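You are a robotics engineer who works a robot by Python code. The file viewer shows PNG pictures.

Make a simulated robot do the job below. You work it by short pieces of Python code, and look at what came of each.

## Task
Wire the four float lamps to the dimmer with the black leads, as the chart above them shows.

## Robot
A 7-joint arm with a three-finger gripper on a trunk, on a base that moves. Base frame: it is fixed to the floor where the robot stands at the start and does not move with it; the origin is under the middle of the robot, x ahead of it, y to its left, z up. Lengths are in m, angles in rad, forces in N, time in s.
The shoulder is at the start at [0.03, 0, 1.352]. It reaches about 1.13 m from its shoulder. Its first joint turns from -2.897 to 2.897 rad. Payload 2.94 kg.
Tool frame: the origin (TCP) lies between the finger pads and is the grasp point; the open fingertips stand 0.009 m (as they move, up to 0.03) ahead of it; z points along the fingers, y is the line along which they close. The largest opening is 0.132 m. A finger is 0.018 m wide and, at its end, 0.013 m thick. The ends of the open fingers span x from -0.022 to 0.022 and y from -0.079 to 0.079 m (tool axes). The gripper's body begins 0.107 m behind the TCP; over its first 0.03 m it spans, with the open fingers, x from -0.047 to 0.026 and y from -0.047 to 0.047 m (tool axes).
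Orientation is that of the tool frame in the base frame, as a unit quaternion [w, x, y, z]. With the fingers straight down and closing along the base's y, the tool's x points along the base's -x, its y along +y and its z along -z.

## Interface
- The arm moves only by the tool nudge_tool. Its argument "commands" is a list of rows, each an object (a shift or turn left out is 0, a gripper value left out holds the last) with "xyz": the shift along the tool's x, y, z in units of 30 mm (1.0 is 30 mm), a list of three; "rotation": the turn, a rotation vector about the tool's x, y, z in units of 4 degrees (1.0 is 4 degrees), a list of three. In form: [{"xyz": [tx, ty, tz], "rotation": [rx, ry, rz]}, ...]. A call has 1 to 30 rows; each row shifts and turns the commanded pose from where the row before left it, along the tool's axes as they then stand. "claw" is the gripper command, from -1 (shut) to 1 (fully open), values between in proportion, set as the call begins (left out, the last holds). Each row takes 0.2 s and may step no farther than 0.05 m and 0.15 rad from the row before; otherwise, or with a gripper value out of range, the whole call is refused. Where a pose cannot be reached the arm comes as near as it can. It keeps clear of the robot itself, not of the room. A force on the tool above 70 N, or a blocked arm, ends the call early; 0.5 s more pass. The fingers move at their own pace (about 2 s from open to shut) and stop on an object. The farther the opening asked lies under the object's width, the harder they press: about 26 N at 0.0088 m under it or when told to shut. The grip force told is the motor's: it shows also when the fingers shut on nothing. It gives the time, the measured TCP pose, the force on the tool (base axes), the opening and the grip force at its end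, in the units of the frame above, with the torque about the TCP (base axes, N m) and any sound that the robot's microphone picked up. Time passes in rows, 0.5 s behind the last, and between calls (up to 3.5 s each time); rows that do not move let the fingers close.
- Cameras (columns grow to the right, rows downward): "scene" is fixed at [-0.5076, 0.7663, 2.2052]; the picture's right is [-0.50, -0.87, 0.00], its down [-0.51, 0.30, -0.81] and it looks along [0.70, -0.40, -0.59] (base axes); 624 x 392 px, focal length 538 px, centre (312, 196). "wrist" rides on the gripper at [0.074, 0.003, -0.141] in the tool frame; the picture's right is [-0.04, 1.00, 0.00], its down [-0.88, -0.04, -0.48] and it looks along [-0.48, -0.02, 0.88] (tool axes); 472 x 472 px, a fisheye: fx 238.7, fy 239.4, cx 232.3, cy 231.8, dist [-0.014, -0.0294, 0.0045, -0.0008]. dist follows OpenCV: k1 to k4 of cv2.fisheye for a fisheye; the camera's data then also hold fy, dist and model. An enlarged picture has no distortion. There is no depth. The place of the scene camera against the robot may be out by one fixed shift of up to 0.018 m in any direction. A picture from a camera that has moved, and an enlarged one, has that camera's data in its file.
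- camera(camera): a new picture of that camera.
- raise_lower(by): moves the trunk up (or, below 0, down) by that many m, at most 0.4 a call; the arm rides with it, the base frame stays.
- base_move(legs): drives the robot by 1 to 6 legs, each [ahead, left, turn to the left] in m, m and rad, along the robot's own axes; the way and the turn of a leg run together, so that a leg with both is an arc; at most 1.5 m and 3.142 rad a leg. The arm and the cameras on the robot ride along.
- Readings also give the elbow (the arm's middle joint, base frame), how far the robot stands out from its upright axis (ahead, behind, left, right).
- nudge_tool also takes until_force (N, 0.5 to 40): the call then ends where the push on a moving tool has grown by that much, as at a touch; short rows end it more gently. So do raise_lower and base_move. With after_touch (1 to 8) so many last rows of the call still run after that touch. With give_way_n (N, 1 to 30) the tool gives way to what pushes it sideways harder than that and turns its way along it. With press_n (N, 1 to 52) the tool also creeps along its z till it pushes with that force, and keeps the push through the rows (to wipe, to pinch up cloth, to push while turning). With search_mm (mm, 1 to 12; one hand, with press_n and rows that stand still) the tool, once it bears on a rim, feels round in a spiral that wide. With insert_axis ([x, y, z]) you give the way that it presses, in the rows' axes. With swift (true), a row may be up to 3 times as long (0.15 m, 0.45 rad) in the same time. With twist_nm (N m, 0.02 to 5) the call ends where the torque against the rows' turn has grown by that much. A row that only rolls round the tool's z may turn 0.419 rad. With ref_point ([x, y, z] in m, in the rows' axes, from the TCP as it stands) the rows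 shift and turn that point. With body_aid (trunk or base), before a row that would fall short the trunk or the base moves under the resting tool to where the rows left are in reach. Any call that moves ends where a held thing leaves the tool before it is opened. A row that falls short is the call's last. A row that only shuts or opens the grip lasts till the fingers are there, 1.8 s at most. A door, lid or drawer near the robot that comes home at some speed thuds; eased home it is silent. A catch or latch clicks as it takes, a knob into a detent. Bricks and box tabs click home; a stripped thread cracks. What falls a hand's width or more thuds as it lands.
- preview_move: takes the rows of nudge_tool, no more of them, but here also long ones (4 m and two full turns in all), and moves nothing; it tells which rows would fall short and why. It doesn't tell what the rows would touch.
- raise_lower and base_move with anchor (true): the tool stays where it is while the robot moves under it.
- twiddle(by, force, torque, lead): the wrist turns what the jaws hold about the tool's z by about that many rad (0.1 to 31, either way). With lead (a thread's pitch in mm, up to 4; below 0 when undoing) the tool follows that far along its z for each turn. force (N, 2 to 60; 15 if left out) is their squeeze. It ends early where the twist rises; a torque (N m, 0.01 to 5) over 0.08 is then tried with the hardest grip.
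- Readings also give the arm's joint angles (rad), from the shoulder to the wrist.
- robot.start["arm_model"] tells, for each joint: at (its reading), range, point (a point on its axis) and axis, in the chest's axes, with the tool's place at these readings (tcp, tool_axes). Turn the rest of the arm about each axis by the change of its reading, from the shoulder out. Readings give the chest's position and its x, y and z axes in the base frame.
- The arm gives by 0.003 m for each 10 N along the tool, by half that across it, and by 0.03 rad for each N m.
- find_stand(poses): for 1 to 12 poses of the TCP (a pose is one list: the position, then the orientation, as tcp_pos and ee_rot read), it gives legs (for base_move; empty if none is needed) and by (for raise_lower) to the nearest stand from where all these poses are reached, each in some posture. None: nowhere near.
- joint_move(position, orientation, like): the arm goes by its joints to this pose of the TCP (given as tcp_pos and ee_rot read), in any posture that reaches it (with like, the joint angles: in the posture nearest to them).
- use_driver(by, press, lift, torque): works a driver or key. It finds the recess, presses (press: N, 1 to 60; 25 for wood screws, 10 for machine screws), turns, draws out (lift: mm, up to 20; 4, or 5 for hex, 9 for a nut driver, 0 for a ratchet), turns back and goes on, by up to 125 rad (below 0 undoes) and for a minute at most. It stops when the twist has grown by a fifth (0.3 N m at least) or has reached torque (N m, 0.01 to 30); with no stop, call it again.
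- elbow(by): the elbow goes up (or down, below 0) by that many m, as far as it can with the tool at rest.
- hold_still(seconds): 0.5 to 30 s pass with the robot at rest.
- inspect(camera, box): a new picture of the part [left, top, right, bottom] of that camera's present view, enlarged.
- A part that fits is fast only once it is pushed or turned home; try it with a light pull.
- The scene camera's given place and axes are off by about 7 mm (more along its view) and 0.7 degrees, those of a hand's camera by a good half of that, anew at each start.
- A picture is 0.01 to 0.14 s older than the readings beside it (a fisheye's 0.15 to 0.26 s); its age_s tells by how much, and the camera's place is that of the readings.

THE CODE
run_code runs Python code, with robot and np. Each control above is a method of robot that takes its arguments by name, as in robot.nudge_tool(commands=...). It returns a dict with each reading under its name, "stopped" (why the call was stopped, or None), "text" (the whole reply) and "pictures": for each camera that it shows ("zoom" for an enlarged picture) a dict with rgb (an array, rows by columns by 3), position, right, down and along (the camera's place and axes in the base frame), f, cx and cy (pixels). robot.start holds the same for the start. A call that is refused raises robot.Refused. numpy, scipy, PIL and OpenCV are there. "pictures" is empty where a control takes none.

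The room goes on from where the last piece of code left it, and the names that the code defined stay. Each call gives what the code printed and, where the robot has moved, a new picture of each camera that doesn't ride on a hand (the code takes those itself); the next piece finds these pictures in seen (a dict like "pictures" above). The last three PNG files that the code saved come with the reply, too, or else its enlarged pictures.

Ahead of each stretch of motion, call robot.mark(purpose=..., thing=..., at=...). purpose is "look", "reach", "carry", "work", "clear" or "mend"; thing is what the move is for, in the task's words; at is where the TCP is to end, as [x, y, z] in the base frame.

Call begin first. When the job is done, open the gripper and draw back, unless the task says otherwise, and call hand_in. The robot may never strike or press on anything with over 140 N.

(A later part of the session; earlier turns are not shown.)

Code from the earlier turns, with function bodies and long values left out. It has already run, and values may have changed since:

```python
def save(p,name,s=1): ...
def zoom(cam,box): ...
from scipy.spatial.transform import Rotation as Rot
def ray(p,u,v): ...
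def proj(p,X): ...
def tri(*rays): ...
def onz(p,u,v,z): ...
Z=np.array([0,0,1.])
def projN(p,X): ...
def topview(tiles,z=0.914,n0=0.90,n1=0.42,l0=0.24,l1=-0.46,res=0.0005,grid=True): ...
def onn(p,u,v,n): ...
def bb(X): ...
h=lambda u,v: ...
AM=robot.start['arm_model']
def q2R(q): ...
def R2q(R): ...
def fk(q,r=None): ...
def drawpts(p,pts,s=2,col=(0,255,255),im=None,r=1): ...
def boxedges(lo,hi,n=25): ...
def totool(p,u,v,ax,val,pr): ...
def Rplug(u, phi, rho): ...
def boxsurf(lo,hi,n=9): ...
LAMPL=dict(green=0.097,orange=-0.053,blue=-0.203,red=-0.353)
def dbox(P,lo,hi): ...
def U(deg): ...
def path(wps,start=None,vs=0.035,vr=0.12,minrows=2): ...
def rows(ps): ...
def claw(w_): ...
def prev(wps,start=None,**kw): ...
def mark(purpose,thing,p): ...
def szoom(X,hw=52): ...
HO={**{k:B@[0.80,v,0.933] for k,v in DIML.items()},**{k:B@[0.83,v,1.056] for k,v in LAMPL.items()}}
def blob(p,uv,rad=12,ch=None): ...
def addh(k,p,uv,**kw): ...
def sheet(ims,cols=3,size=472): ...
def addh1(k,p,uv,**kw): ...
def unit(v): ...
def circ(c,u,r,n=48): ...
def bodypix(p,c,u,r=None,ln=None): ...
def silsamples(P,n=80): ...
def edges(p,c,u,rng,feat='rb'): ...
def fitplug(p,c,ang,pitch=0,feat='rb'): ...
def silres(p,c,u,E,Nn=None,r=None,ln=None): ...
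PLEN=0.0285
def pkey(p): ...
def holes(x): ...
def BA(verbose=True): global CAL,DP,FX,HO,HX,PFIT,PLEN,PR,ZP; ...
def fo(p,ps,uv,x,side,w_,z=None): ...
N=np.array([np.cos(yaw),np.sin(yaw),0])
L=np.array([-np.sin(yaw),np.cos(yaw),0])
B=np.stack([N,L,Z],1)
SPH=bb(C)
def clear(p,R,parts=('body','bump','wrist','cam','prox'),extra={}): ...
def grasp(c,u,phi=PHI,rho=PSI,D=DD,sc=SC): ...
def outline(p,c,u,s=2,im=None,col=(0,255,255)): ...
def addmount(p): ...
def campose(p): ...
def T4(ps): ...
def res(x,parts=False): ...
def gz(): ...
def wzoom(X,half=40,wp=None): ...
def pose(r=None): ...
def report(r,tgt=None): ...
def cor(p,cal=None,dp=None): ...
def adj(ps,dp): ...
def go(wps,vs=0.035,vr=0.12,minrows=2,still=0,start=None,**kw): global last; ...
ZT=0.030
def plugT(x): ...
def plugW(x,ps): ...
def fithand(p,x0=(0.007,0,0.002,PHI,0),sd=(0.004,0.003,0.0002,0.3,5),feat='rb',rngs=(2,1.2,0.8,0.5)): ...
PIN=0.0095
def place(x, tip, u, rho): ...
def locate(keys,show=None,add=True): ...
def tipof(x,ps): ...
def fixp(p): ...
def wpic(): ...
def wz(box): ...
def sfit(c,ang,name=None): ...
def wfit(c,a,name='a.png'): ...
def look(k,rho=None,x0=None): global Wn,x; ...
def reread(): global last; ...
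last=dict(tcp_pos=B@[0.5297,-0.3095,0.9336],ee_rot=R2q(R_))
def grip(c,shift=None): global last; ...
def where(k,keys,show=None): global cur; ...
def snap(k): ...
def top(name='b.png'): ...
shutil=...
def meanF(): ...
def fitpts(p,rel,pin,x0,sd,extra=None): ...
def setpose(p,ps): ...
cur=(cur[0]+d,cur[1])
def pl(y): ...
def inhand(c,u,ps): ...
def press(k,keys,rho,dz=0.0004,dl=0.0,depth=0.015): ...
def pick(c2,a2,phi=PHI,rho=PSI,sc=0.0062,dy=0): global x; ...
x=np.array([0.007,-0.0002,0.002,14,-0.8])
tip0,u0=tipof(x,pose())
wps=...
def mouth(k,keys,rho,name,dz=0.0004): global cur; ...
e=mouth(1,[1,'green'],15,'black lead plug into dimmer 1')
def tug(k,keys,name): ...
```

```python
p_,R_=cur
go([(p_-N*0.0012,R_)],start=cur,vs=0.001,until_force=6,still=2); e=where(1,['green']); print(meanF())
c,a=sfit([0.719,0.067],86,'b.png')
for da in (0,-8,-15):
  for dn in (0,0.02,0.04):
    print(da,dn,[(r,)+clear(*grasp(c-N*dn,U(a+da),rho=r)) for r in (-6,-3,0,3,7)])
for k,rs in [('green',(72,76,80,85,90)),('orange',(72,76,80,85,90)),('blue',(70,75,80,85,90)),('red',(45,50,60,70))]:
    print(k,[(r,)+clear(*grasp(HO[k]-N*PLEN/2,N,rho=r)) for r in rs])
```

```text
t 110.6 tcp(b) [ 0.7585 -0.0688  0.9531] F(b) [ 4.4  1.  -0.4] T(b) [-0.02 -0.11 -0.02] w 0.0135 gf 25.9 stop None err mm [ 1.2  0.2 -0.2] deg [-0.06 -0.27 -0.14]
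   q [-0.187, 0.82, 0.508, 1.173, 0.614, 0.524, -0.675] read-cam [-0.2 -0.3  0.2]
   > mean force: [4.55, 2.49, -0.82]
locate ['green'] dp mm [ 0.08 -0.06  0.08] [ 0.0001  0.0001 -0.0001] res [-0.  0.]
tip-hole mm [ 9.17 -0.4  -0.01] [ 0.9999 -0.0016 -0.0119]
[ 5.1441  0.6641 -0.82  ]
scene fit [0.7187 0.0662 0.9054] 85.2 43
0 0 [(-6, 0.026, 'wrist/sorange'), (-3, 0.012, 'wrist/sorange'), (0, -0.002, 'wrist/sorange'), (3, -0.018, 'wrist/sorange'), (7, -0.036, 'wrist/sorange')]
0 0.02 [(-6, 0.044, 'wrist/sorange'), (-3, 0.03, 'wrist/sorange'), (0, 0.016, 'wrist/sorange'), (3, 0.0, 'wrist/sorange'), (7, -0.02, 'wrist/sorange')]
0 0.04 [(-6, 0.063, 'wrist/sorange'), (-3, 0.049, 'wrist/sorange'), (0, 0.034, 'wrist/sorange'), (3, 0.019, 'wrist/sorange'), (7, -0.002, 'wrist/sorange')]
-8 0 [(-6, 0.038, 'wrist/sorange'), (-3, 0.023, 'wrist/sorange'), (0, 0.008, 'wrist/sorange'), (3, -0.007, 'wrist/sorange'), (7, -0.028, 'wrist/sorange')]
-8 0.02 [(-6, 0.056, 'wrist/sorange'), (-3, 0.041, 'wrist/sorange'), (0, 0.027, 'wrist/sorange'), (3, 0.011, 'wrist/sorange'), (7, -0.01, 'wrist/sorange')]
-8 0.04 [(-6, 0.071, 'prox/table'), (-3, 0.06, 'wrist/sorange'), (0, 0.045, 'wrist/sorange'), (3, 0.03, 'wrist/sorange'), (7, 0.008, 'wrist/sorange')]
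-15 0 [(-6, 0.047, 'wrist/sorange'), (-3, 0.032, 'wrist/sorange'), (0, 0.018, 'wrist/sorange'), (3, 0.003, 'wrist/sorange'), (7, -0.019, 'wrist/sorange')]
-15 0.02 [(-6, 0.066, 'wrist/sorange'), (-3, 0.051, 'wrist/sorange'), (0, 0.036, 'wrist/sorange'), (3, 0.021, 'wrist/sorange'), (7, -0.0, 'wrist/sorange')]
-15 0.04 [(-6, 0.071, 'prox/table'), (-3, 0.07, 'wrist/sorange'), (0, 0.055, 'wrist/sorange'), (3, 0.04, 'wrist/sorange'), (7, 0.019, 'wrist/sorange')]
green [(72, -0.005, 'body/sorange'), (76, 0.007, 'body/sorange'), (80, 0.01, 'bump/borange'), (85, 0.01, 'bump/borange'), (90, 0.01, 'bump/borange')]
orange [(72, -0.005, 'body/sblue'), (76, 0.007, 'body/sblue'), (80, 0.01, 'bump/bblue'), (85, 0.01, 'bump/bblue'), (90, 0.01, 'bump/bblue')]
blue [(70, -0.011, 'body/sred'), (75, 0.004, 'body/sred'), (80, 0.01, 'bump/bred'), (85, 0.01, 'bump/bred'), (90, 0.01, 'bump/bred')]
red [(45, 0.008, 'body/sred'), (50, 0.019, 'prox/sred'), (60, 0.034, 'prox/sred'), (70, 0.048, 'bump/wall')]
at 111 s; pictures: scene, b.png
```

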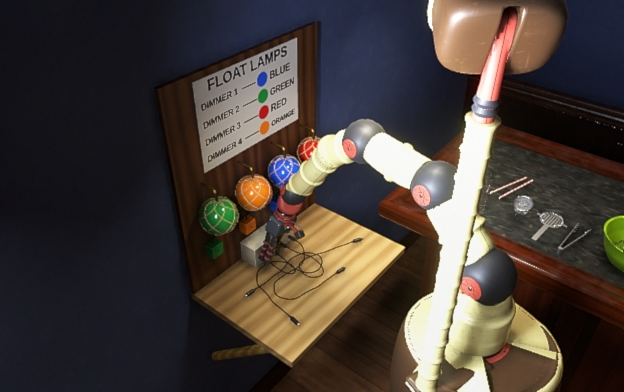

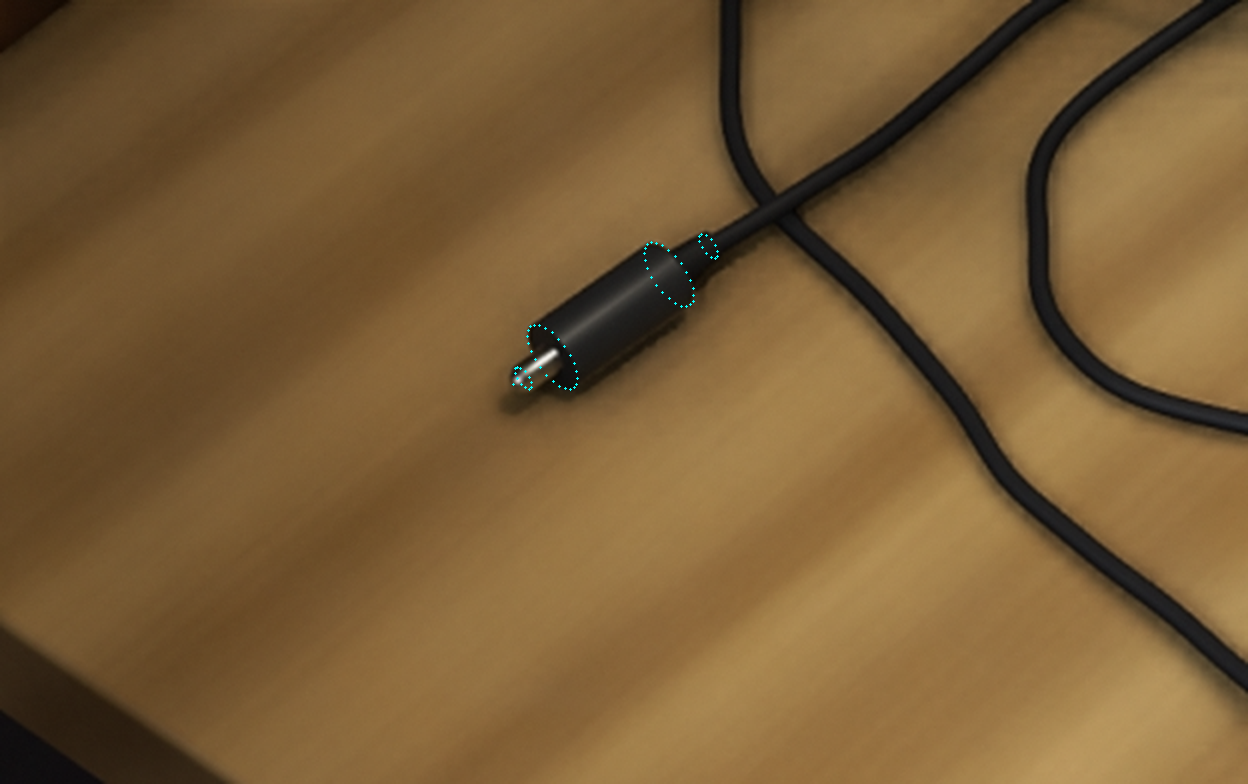

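```python
RNG=np.array(AM['range'])
def ik(ps,q):
    q=np.array(q,float)
    for _ in range(8):
        p,R,_p=fk(q); e=np.r_[ps[0]-p,Rot.from_matrix(ps[1]@R.T).as_rotvec()*0.3]
        if np.linalg.norm(e)<2e-4: break
        J=np.zeros((6,7))
        for i in range(7):
            d=q.copy(); d[i]+=1e-4; p2,R2,_p=fk(d); J[:,i]=np.r_[p2-p,Rot.from_matrix(R2@R.T).as_rotvec()*0.3]/1e-4
        q=q+J.T@np.linalg.solve(J@J.T+1e-5*np.eye(6),e)
    return q
def armclear(q):
    pts=fk(q)[2]; a,b=pts[5],pts[3]; best=9
    for t in np.linspace(0,1,25):
        P=bb(a+(b-a)*t); r=0.043 if t<0.08 else 0.052
        for c_ in LAMPL: best=min(best,np.linalg.norm(P-[SPH[0],bb(HO[c_])[1],SPH[2]])-0.058-r)
    return round(float(best),3)
def prev(wps,start=None,q=None,**kw):
    ps=path(wps,start=start,**kw); q=np.array(last['joint angles']) if q is None else q; ac=[]; dq=0
    for p in ps:
        q2=ik(p,q); dq=max(dq,np.abs(q2-q).max()); q=q2; ac.append(armclear(q))
    print(len(ps)-1,'rows; clearance',min(clear(*p) for p in ps),'forearm',min(ac),'q end',np.round(q,2),'max dq',round(dq,2))
    if start is None:
        k=int(np.ceil((len(ps)-1)/29)); s=ps[::k]
        if s[-1] is not ps[-1]: s.append(ps[-1])
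        print(robot.preview_move(commands=rows(s))['text'])
    return q
G=grasp(c,U(a-7),rho=-3,D=-0.0008,sc=0.006); p_,R_=pose()
wps=[(p_-R_[:,2]*0.022-N*0.014,R_),(B@[0.705,-0.02,0.99],Rplug(U(30),14,3)),(G[0]+Z*0.035,G[1]),(G[0]+Z*0.008,G[1])]
q=prev(wps,vs=0.02); print(clear(*G))
G2=grasp(c-N*0.02,U(a-15),rho=4,D=0.0005,sc=0.006)
q=prev([G,G2],start=wps[-1],q=q,vs=0.005)
xx=np.array([0.0065,0,0.002,14,0])
q=prev([place(xx,B@[0.70,0.09,0.935],U(65),3),place(xx,B@[0.72,0.09,0.985],U(20),25),place(xx,B@[0.745,0.091,1.035],U(0),75),place(xx,HO['green']-N*0.045,N,88),place(xx,HO['green']+N*0.0095,N,88)],start=G2,q=q,vs=0.02)
```

```text
17 rows; clearance (0.019, 'body/sorange') forearm 0.021 q end [-0.37  0.75  0.62  1.15  0.45  0.56 -1.75] max dq 0.11
every row is in reach
(0.022, 'wrist/sorange')
8 rows; clearance (0.016, 'wrist/sorange') forearm 0.015 q end [-0.36  0.79  0.59  1.15  0.44  0.64 -1.59] max dq 0.06
24 rows; clearance (0.01, 'bump/borange') forearm 0.016 q end [-0.11  1.25  0.43  0.79  1.54  1.56 -0.91] max dq 0.11
at 111 s; pictures: scene
```

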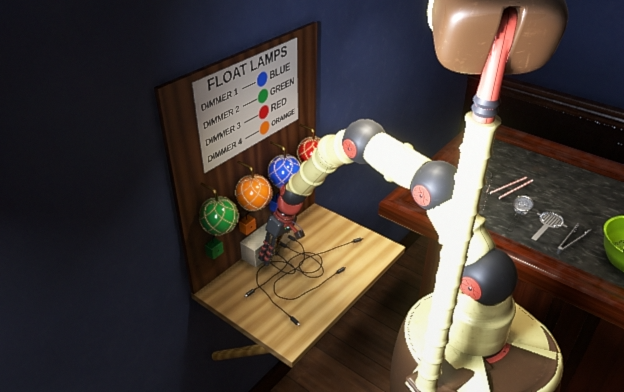

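```python
mark('clear','black lead plug in dimmer 1',wps[0][0])
grip(claw(0.027))
mark('reach','black lead plug for the green lamp',G2[0])
go(wps,vs=0.02,still=1)
c2,a2=wfit(c,a)
S=szoom(pose()[0]-pose()[1][:,2]*0.15,90); save(S,'b.png',2)
```

```text
t 112.6 tcp(b) [ 0.7582 -0.069   0.9529] F(b) [-0.1 -0.5 -1.4] T(b) [0.03 0.01 0.  ] w 0.0268 gf 0.1 stop None
   q [-0.187, 0.826, 0.506, 1.169, 0.609, 0.525, -0.668] read-cam [-0.2 -0.3  0.2]
   > mean force: [0.96, 0.06, -0.01]
t 116.4 tcp(b) [0.7138 0.0547 0.9436] F(b) [ 0.4 -0.3  1. ] T(b) [-0.01  0.05  0.01] w 0.0268 gf 0.0 stop None err mm [-0.7  1.2  0.3] deg [0.09 0.11 0.08]
   q [-0.377, 0.742, 0.628, 1.152, 0.447, 0.557, -1.74] read-cam [0.2 0.2 0.2]
wrist fit [0.7181 0.0663 0.9054] 84.1 diff mm [-0.7  0.1  0. ] 13
at 116 s; pictures: scene, a.png, b.png
```

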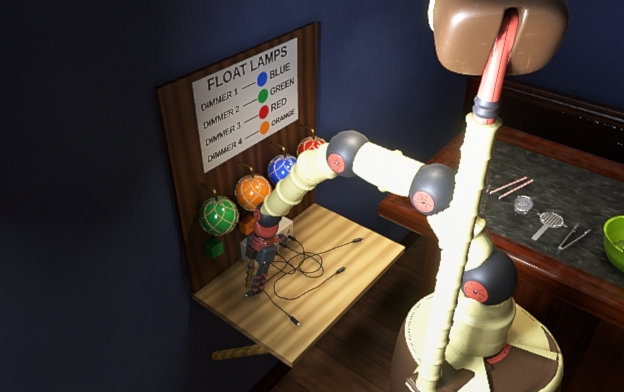

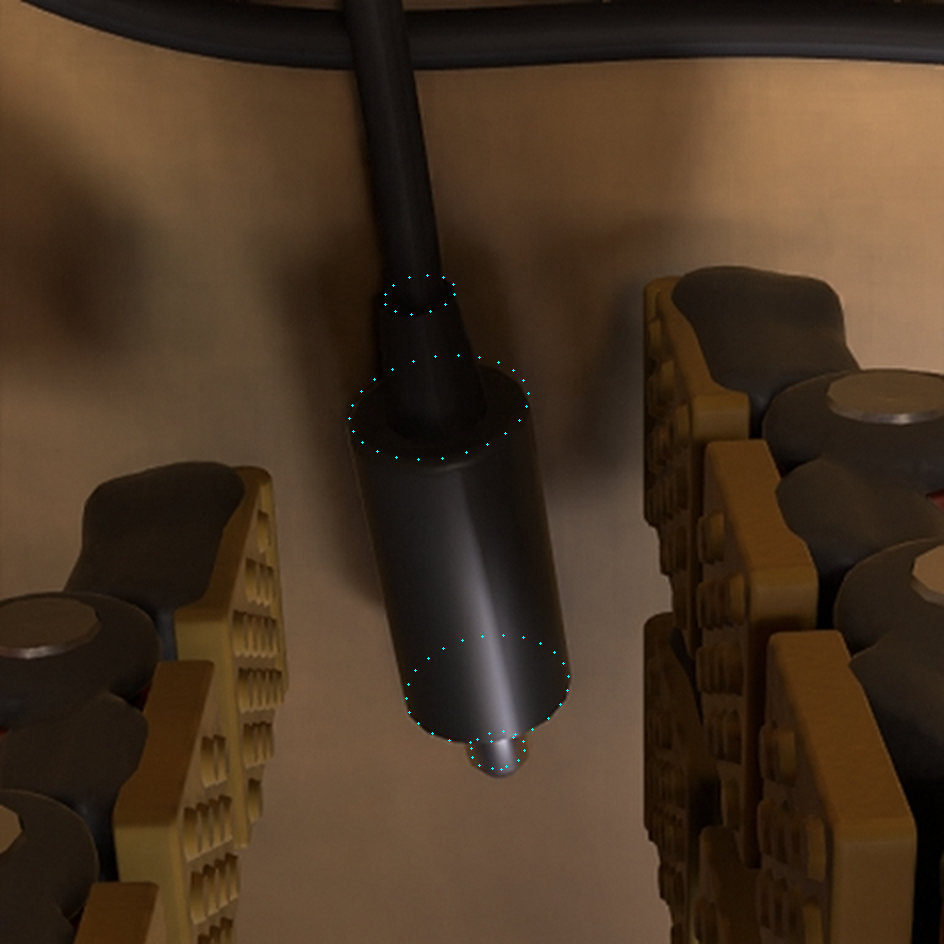

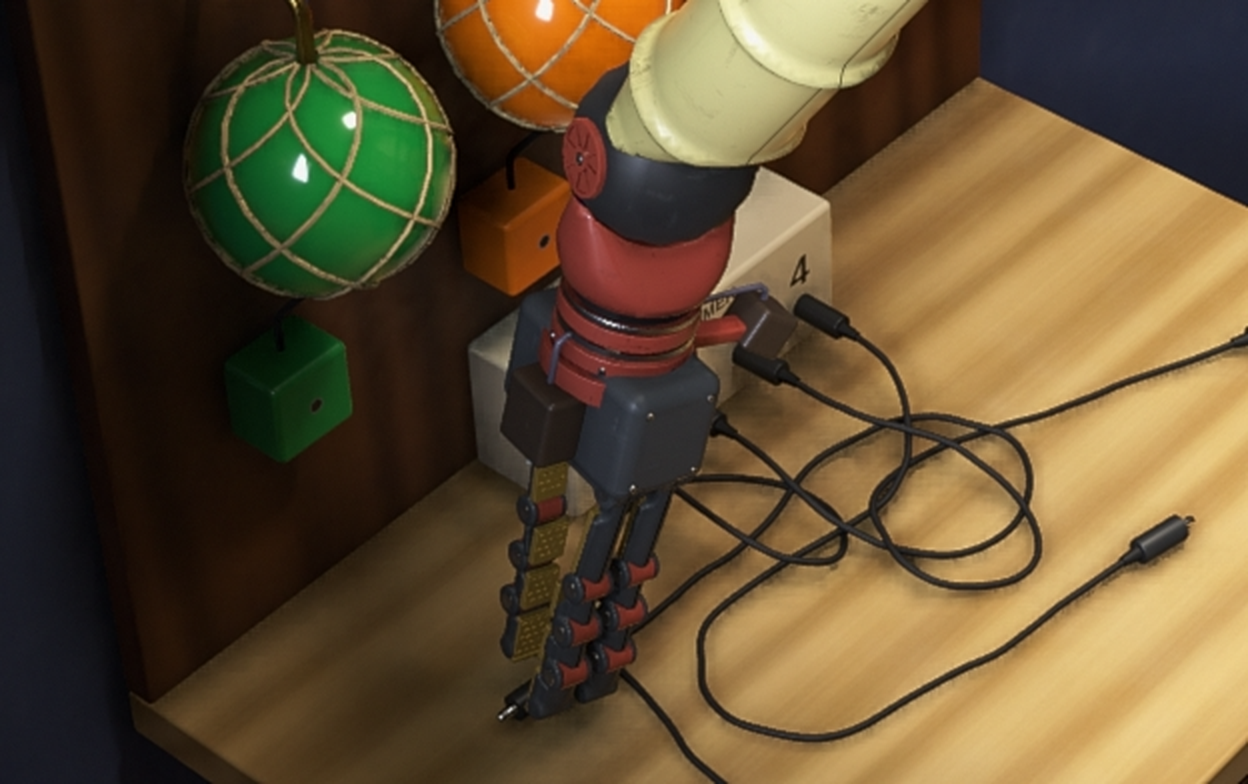

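```python
G=grasp(c2,U(a-7),rho=-3,D=-0.0008,sc=0.006); G2=grasp(c2-N*0.021,U(a-15),rho=4,D=0.0005,sc=0.006)
go([G,G2],vs=0.005,vr=0.05,until_force=6,still=2,claw=claw(0.023))
hz=pose()[0][2]-G2[0][2]; print(hz)
p=gz(); x=fithand(p,x0=(0.006,-0.004,0.0005-hz,14,3),sd=(0.004,0.003,0.0002,0.3,10),feat='v',rngs=(3,2,1.2,0.8,0.5)); q=cor(p); q['rgb']=(255*(q['rgb']/255.)**0.7).astype(np.uint8); save(outline(q,*plugW(x,p['pose'])),'a.png')
```

```text
t 118.5 tcp(b) [0.6929 0.053  0.9335] F(b) [-0.8 -0.1  0. ] T(b) [-0.02  0.01 -0.02] w 0.0225 gf 0.0 stop None err mm [-1.6 -0.2 -0.4] deg [0.09 0.05 0.2 ]
   q [-0.365, 0.771, 0.607, 1.157, 0.443, 0.632, -1.59] read-cam [-0.2 -0.3 -0.2]
   > mean force: [0.17, -0.14, -0.17]
-0.0004266797804725053
in hand s,y,D mm [ 4.29 -0.83  0.98] pitch,yaw [14.  19.2] inl 37 48
at 119 s; pictures: scene, a.png
```

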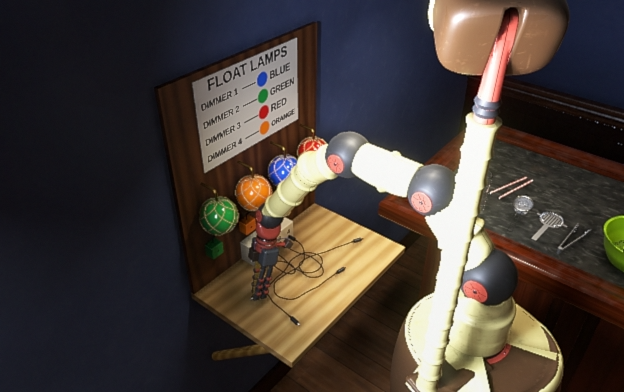

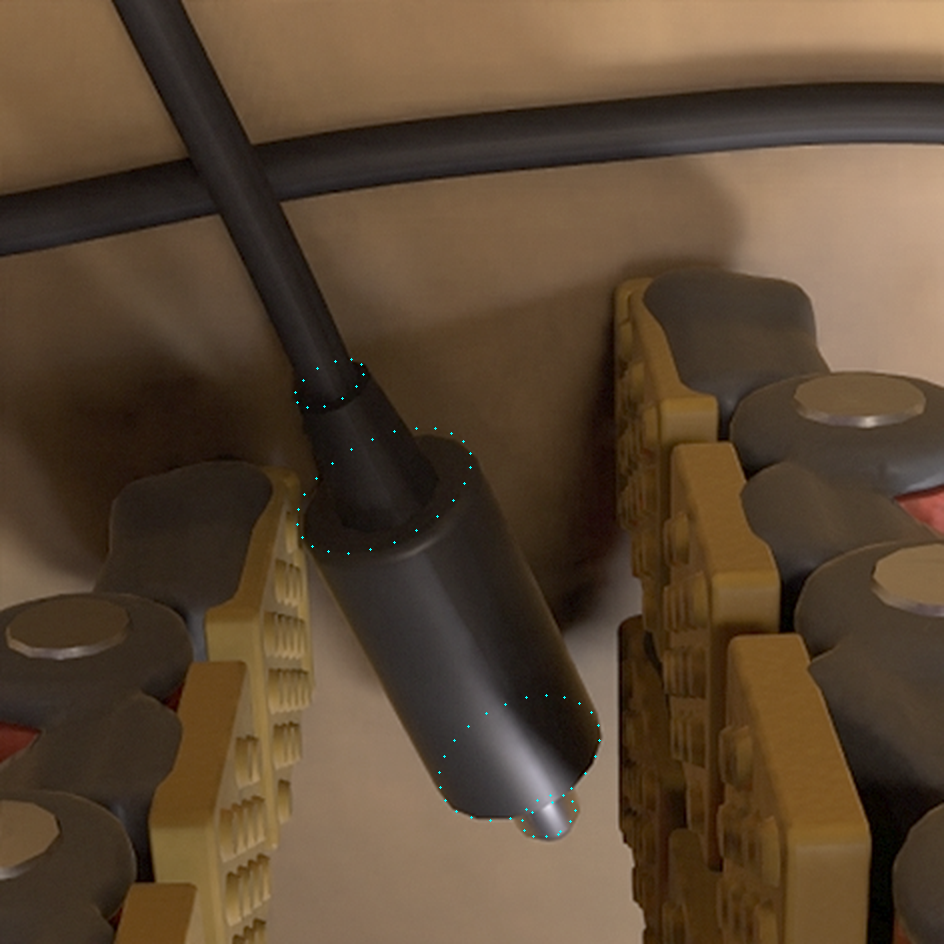

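```python
grip(-1,-U(a-15)*0.0013-Z*0.0013)
print((pose()[0][2]-G2[0][2])*1000)
p=gz(); x=fithand(p,x0=(0.006,0,0.0017,14,0),feat='v'); q=cor(p); q['rgb']=(255*(q['rgb']/255.)**0.7).astype(np.uint8); save(outline(q,*plugW(x,p['pose'])),'a.png')
S=szoom(pose()[0]-Z*0.02,26); save(outline(cor(S),*plugW(x,pose())),'b.png')
```

```text
t 120.1 tcp(b) [0.6921 0.0517 0.933 ] F(b) [-1.   0.4  0.6] T(b) [0.04 0.   0.04] w 0.0139 gf 25.5 stop None
   q [-0.363, 0.775, 0.606, 1.155, 0.442, 0.634, -1.592] read-cam [-0.1 -0.2  0.1]
   > mean force: [-0.63, -0.19, 1.48]
-0.9219977296552884
in hand s,y,D mm [ 4.   -0.    1.65] pitch,yaw [14.  1.] inl 35 54
at 120 s; pictures: scene, a.png, b.png
```

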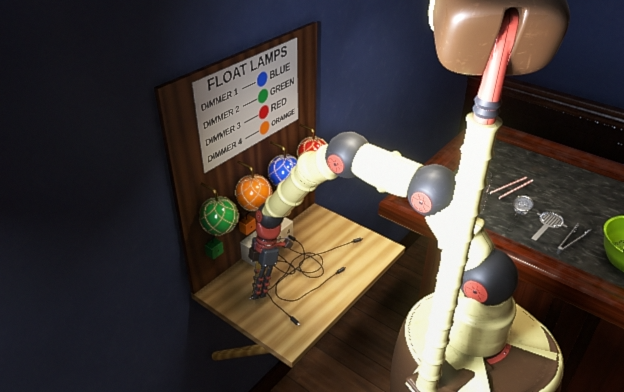

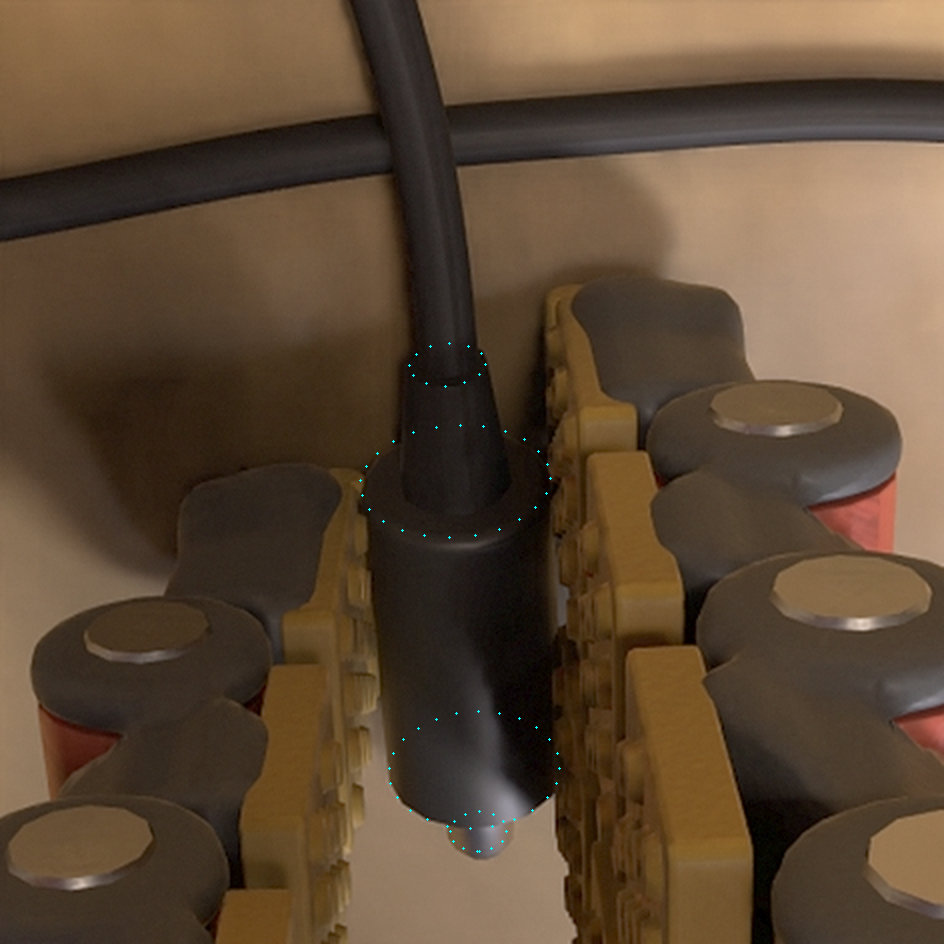

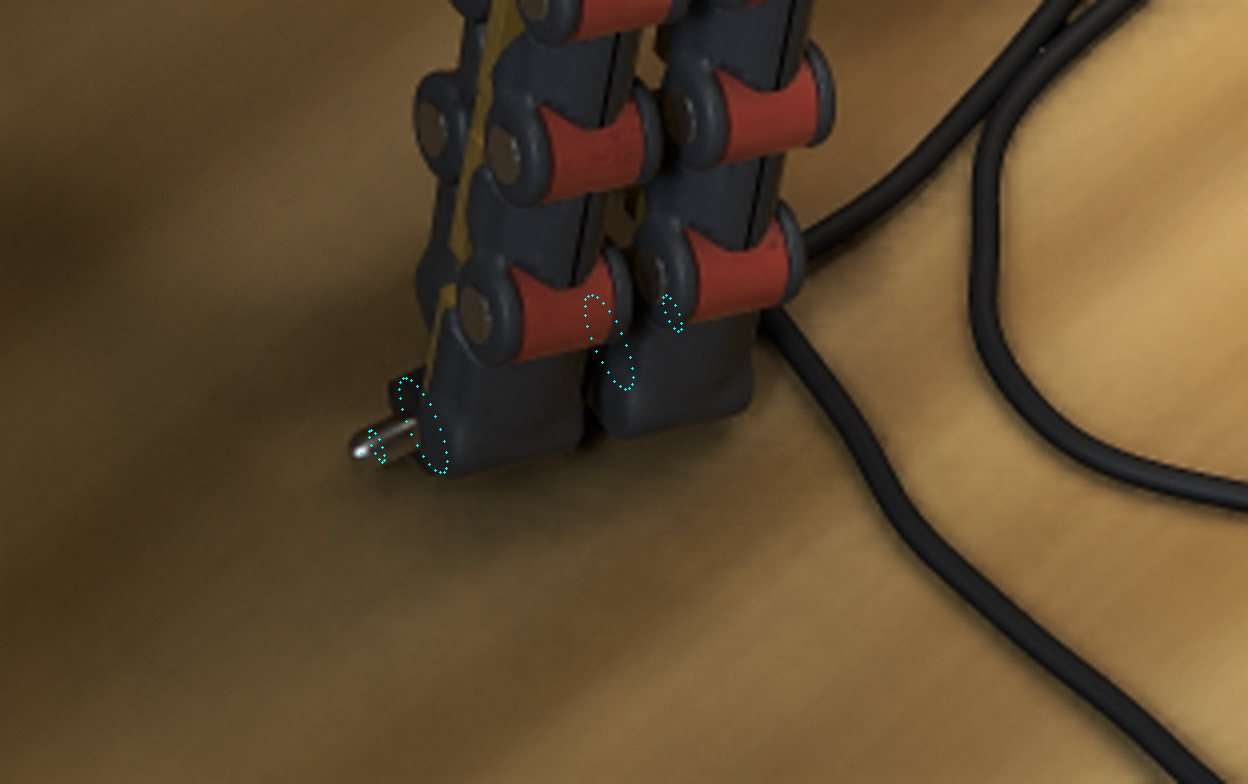

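```python
p_,R_=pose(); S=szoom(p_-Z*0.025+L*0.012,18)
im=outline(cor(S),*plugW(x,(p_,R_)))
P=np.vstack([boxedges([-0.022,0.007,ZT-0.015],[-0.004,0.02,ZT],8),boxedges([0.004,0.007,ZT-0.015],[0.022,0.02,ZT],8)])
im=(255*(im/255.)**0.6).astype(np.uint8)
save(drawpts(cor(S),[p_+R_@v for v in P],im=im,col=(255,255,0)),'b.png')
```

```text
at 120 s; pictures: b.png
```

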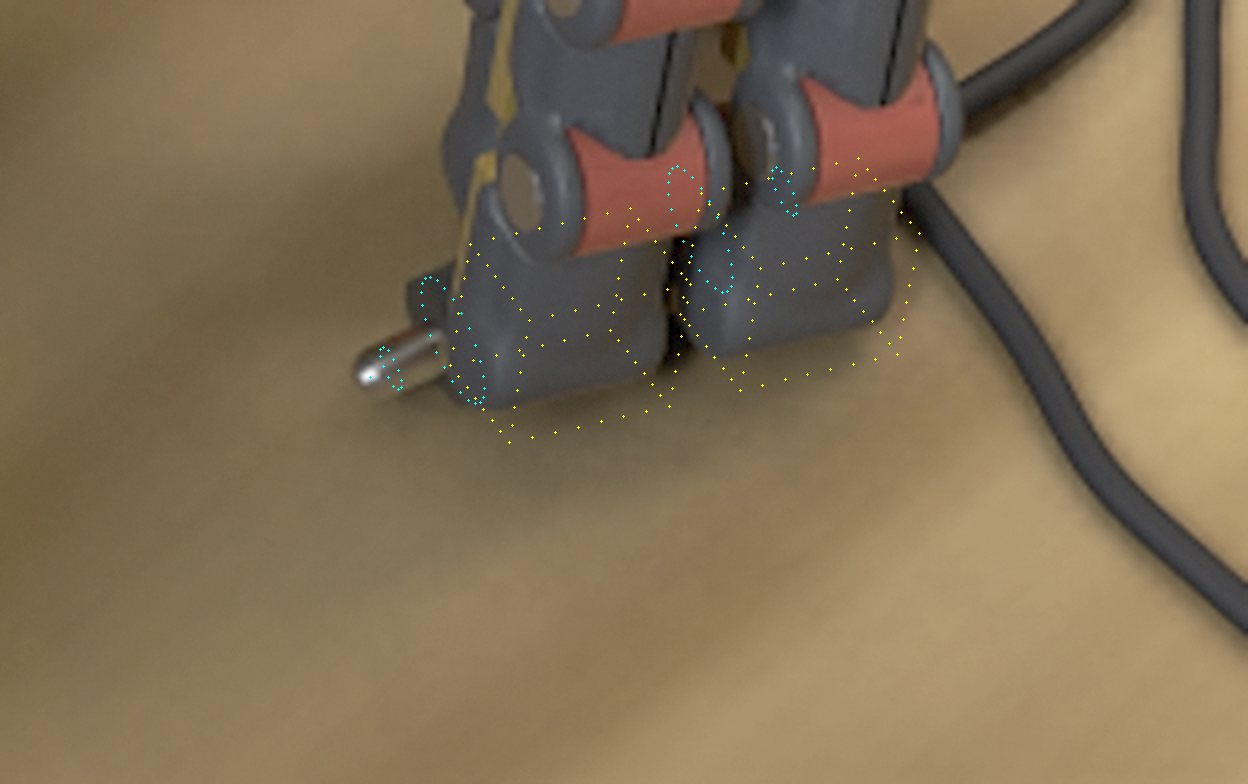

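```python
mark('mend','black lead plug for the green lamp',pose()[0]-U(a-15)*0.002)
R_=pose()[1]; tv=lambda v:[float(t) for t in R_.T@v/0.03]
last=robot.nudge_tool(commands=[dict(xyz=[0,0,0]),dict(xyz=[0,0,0]),dict(xyz=tv(Z*0.0006)),dict(xyz=tv(-U(a-15)*0.002))],claw=claw(0.018)); report(last)
p=gz(); x=fithand(p,x0=(0.006,0,0.0012,14,3),feat='v',sd=(0.004,0.003,0.0002,0.3,10))
grip(-1,-Z*0.0008)
print((pose()[0][2]-G2[0][2])*1000)
p=gz(); x=fithand(p,x0=(0.006,0,0.0015,14,0),feat='v'); q=cor(p); q['rgb']=(255*(q['rgb']/255.)**0.7).astype(np.uint8); save(outline(q,*plugW(x,p['pose'])),'a.png')
```

```text
t 122.0 tcp(b) [0.6935 0.049  0.9341] F(b) [ 0.3 -0.  -0.1] T(b) [0.   0.01 0.03] w 0.0180 gf 0.1 stop None
   q [-0.361, 0.77, 0.607, 1.161, 0.443, 0.63, -1.587] read-cam [ 0.1 -0.1  0.3]
in hand s,y,D mm [6.07 0.84 1.21] pitch,yaw [14.   7.7] inl 19 31
t 124.1 tcp(b) [0.6931 0.0506 0.9323] F(b) [-0.4 -0.4 -0.2] T(b) [ 0.01  0.02 -0.03] w 0.0143 gf 25.7 stop None
   q [-0.361, 0.775, 0.606, 1.155, 0.438, 0.635, -1.592] read-cam [-0.1  0.2  0.2]
   > mean force: [-0.08, -0.01, -0.03]
-1.6345828613529845
in hand s,y,D mm [ 7.08 -0.02  1.48] pitch,yaw [14.  1.] inl 31 49
at 124 s; pictures: scene, a.png
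```

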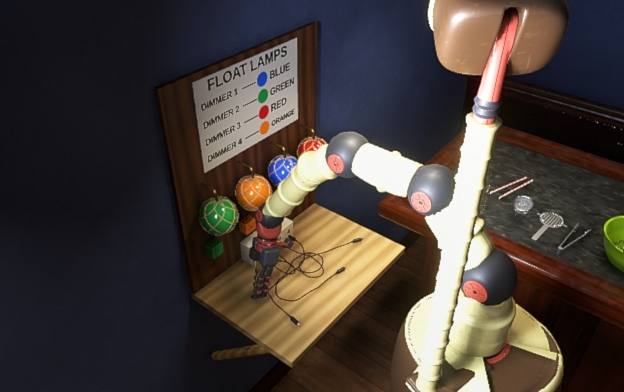

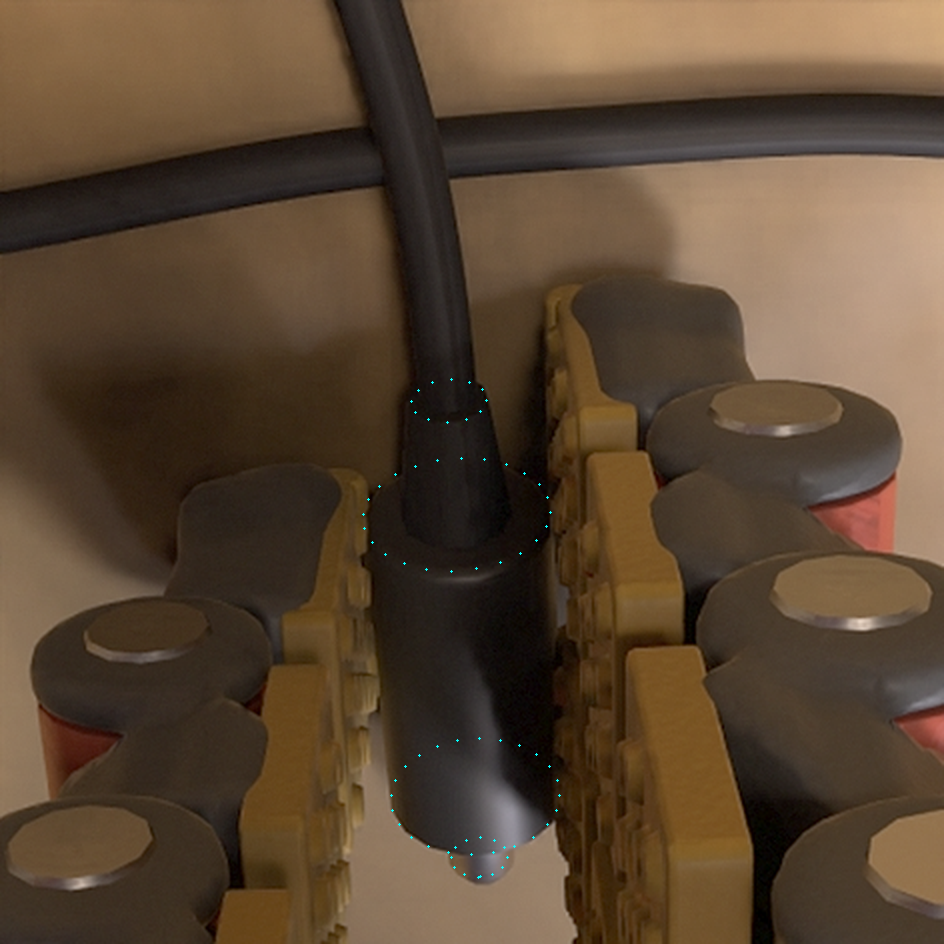

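```python
x=np.array([0.0068,0,0.0018,14,0.8]); tip0,u0=tipof(x,pose())
wps=[place(x,tip0+Z*0.018-N*0.003,U(66),3),place(x,B@[0.715,0.085,0.98],U(20),25),place(x,B@[0.745,0.088,1.035],U(0),75),place(x,HO['green']-N*0.04,N,87),place(x,HO['green']-N*0.010,N,87)]
prev(wps,vs=0.02)
mark('carry','black lead plug to the green lamp',wps[-1][0])
go(wps,vs=0.02,still=2)
look('green')
```

```text
23 rows; clearance (0.017, 'wrist/sorange') forearm 0.017 q end [-0.1   1.18  0.48  0.85  1.52  1.55 -0.95] max dq 0.1
every row is in reach
t 129.5 tcp(b) [0.7728 0.0634 1.0471] F(b) [-0.3  0.6 -1.1] T(b) [ 0.    0.03 -0.03] w 0.0143 gf 25.5 stop None err mm [-0.8 -1.4 -1.6] deg [ 0.14 -0.01 -0.06]
   q [-0.105, 1.155, 0.508, 0.859, 1.524, 1.541, -0.956] read-cam [ 0.1  0.2 -0.1]
   > mean force: [0.35, -0.37, -0.42]
in hand s,y,D mm [6.74 0.1  1.77] pitch,yaw [14.1  0.5] inl 29 45
at 129 s; pictures: scene, a.png, b.png, c.png
```

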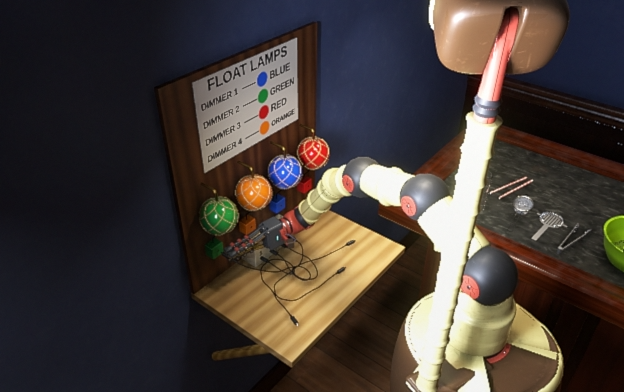

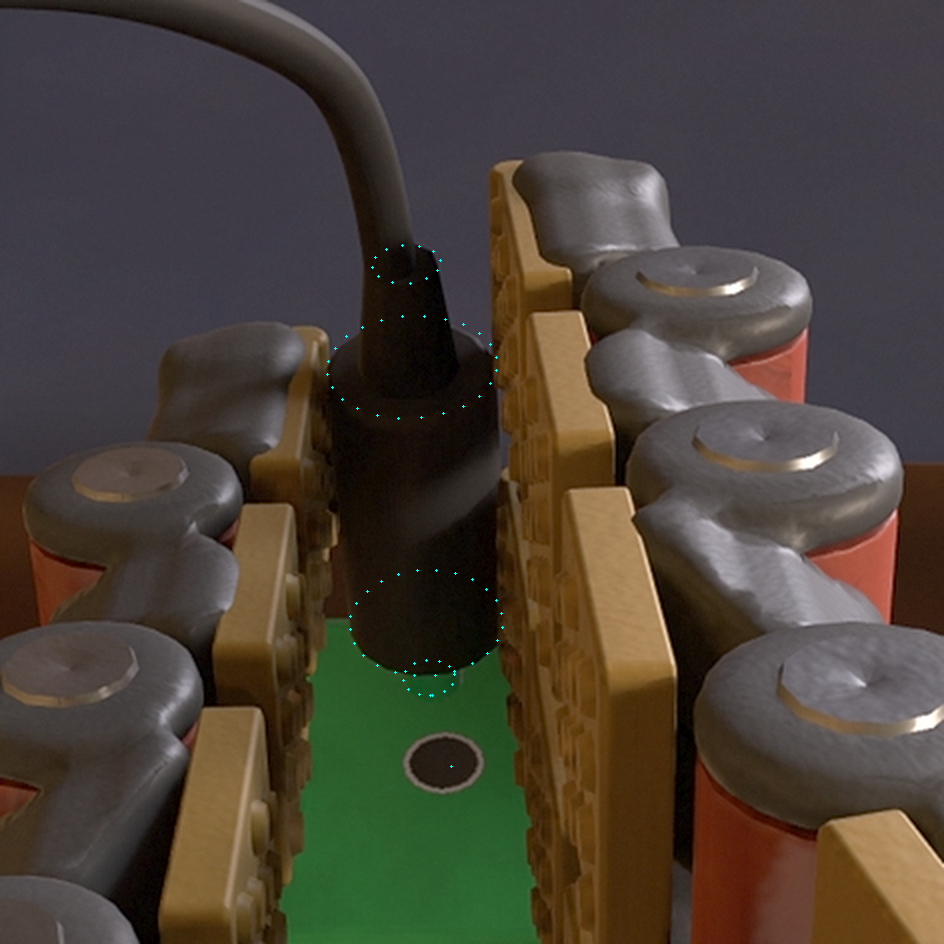

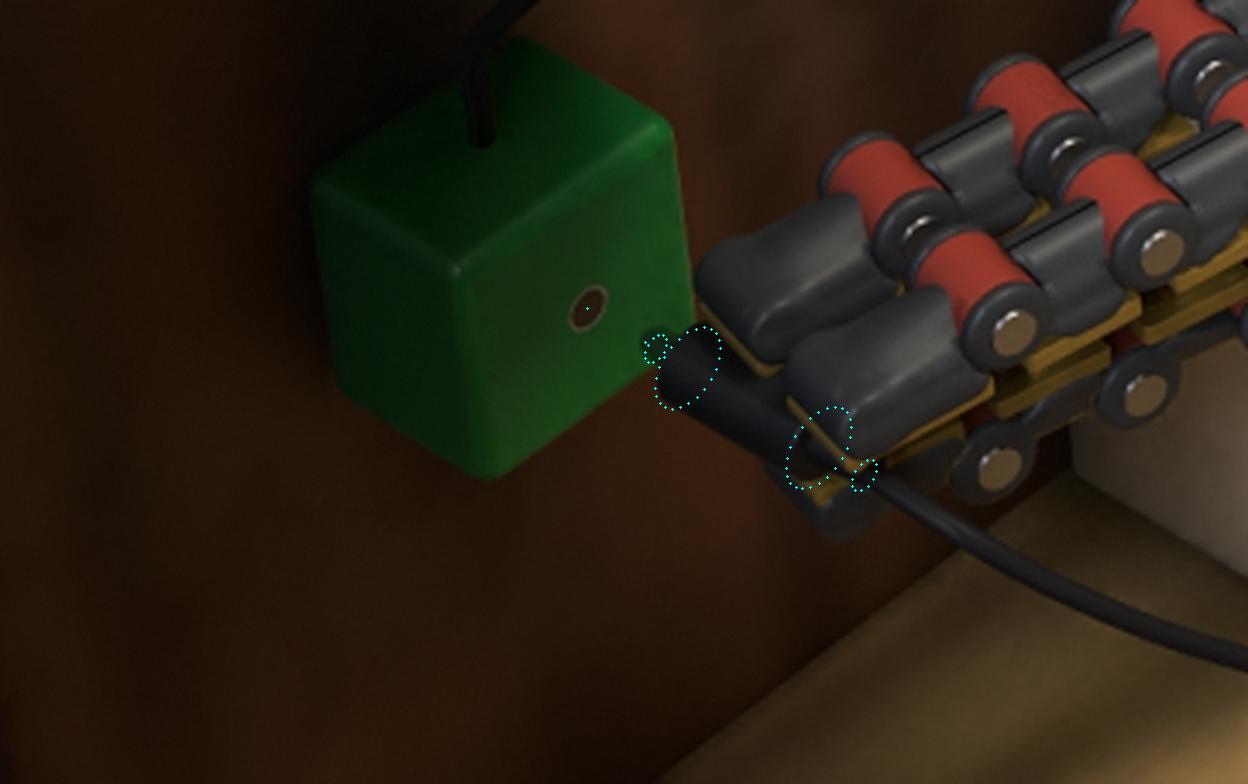

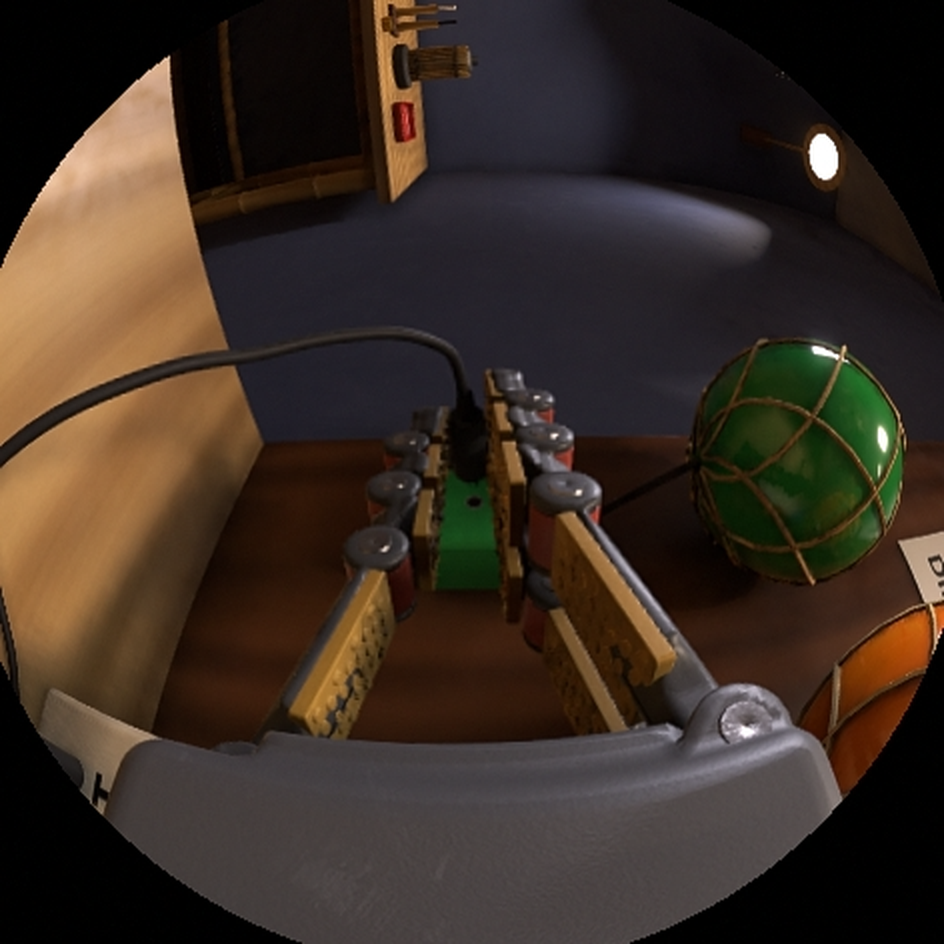

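```python
def ssnap(k,name='b.png'):
    S=cor(szoom(HO[k]-N*0.012,18)); S['rgb']=(255*(S['rgb']/255.)**0.6).astype(np.uint8); save(drawpts(S,[HO[k]],im=outline(S,*plugW(x,cur))),name)
e=mouth('green',['green'],87,'black lead plug into the green lamp'); ssnap('green')
```

```text
locate ['green'] dp mm [ 0.24 -0.21  0.69] [ 0.0002 -0.0002 -0.0001] res [0.2 0.1]
tip-hole mm [-10.54  -1.55  -0.83] [ 1.     -0.0005 -0.0046]
t 131.2 tcp(b) [0.7799 0.0654 1.0498] F(b) [-0.1 -0.2  0.1] T(b) [-0.01  0.    0.03] w 0.0143 gf 25.8 stop None err mm [0.2 0.6 0.8] deg [-0.26  0.03 -0.09]
   q [-0.11, 1.164, 0.496, 0.845, 1.524, 1.534, -0.946] read-cam [ 0.5 -0.1  0.1]
   > mean force: [0.11, -0.24, -0.29]
locate ['green'] dp mm [ 0.63 -0.72 -0.8 ] [-0.0002  0.0001 -0.0003] res [-0.2  0.2]
tip-hole mm [-3.08 -0.16  0.3 ] [ 1.     -0.0018 -0.0006]
at 131 s; pictures: scene, c.png, a.png, b.png
```

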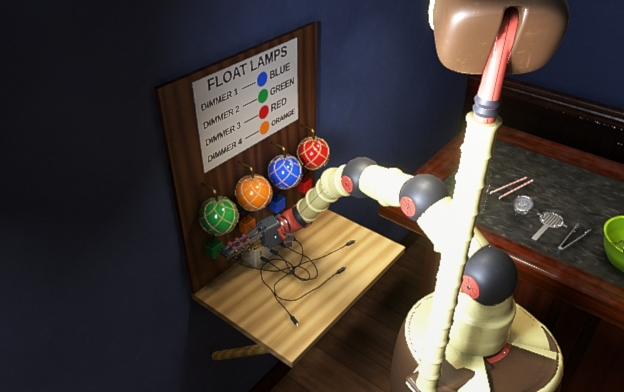

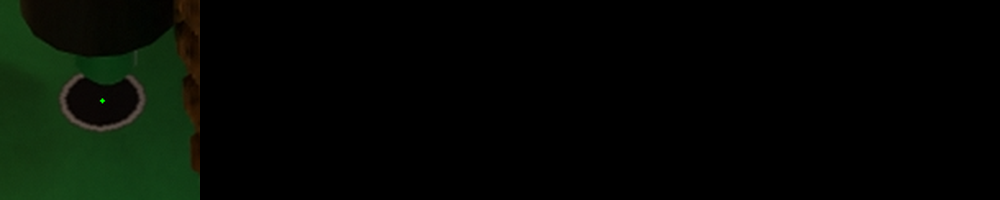

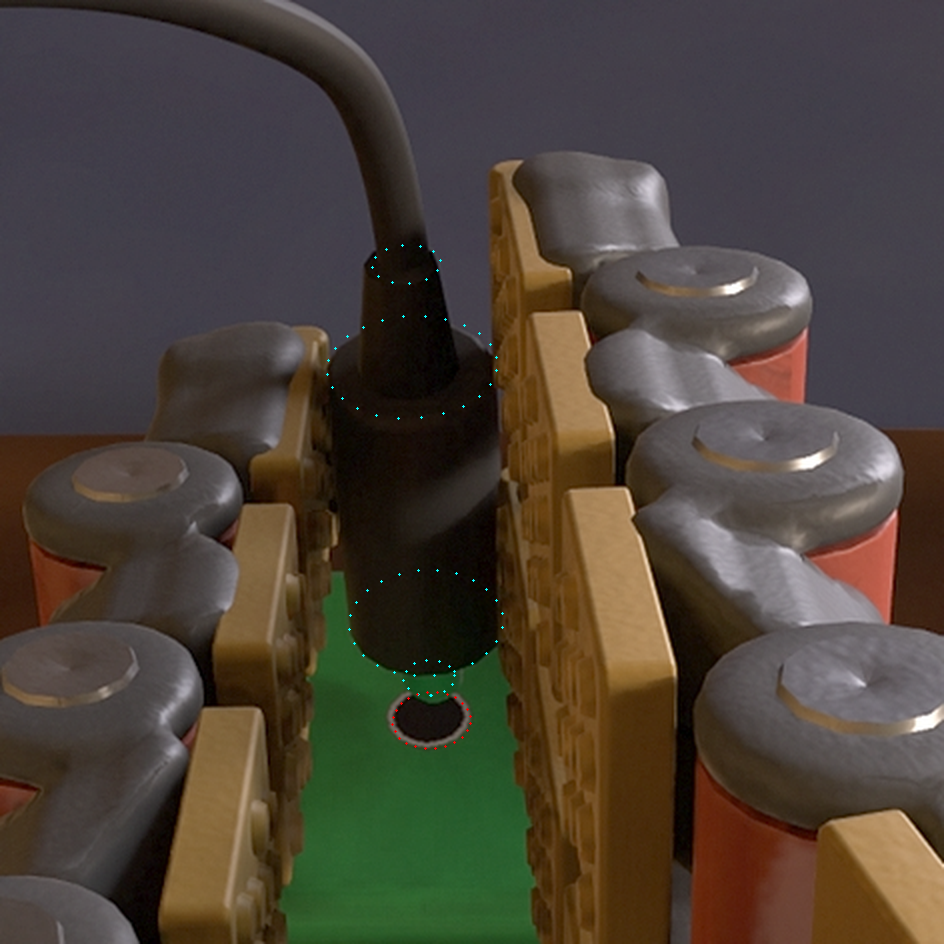

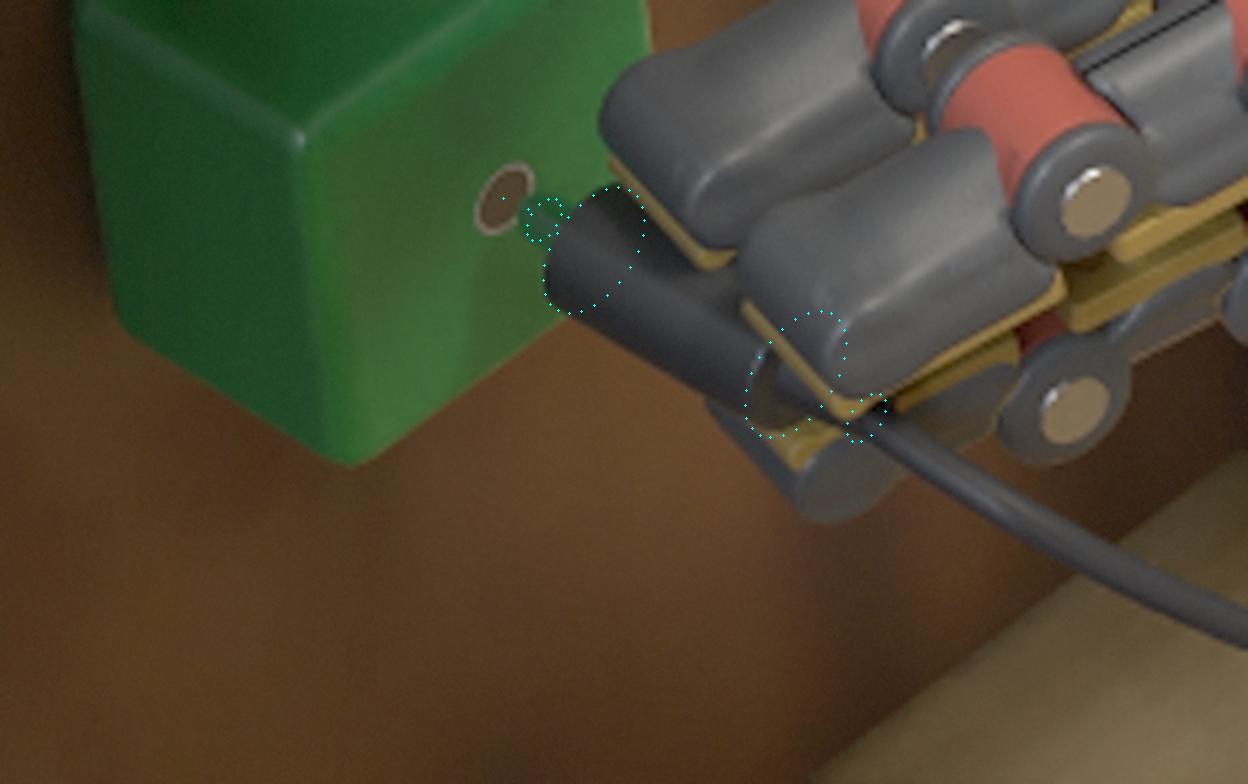

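```python
sn=press('green',[],87,dz=0.0002,depth=0.0145); ssnap('green')
```

```text
t 134.0 tcp(b) [0.7936 0.0649 1.0489] F(b) [-11.9   0.6   2.3] T(b) [ 0.03 -0.06  0.3 ] w 0.0143 gf 26.1 stop None err mm [-4.5  0.2  0.2] deg [ 0.13 -0.42  0.7 ]
   q [-0.115, 1.232, 0.449, 0.777, 1.522, 1.548, -0.902] read-cam [0.  0.  0.4]
   > mean force: [-10.26, -3.4, 1.87]
   > heard: snap
locate [] dp mm [0. 0. 0.] [0. 0. 0.] res []
tip-hole mm [9.63 0.64 0.76] [0.9999 0.0122 0.0073]
snap True [-10.7939   0.5655   1.87  ]
at 134 s; pictures: scene, a.png, b.png
```

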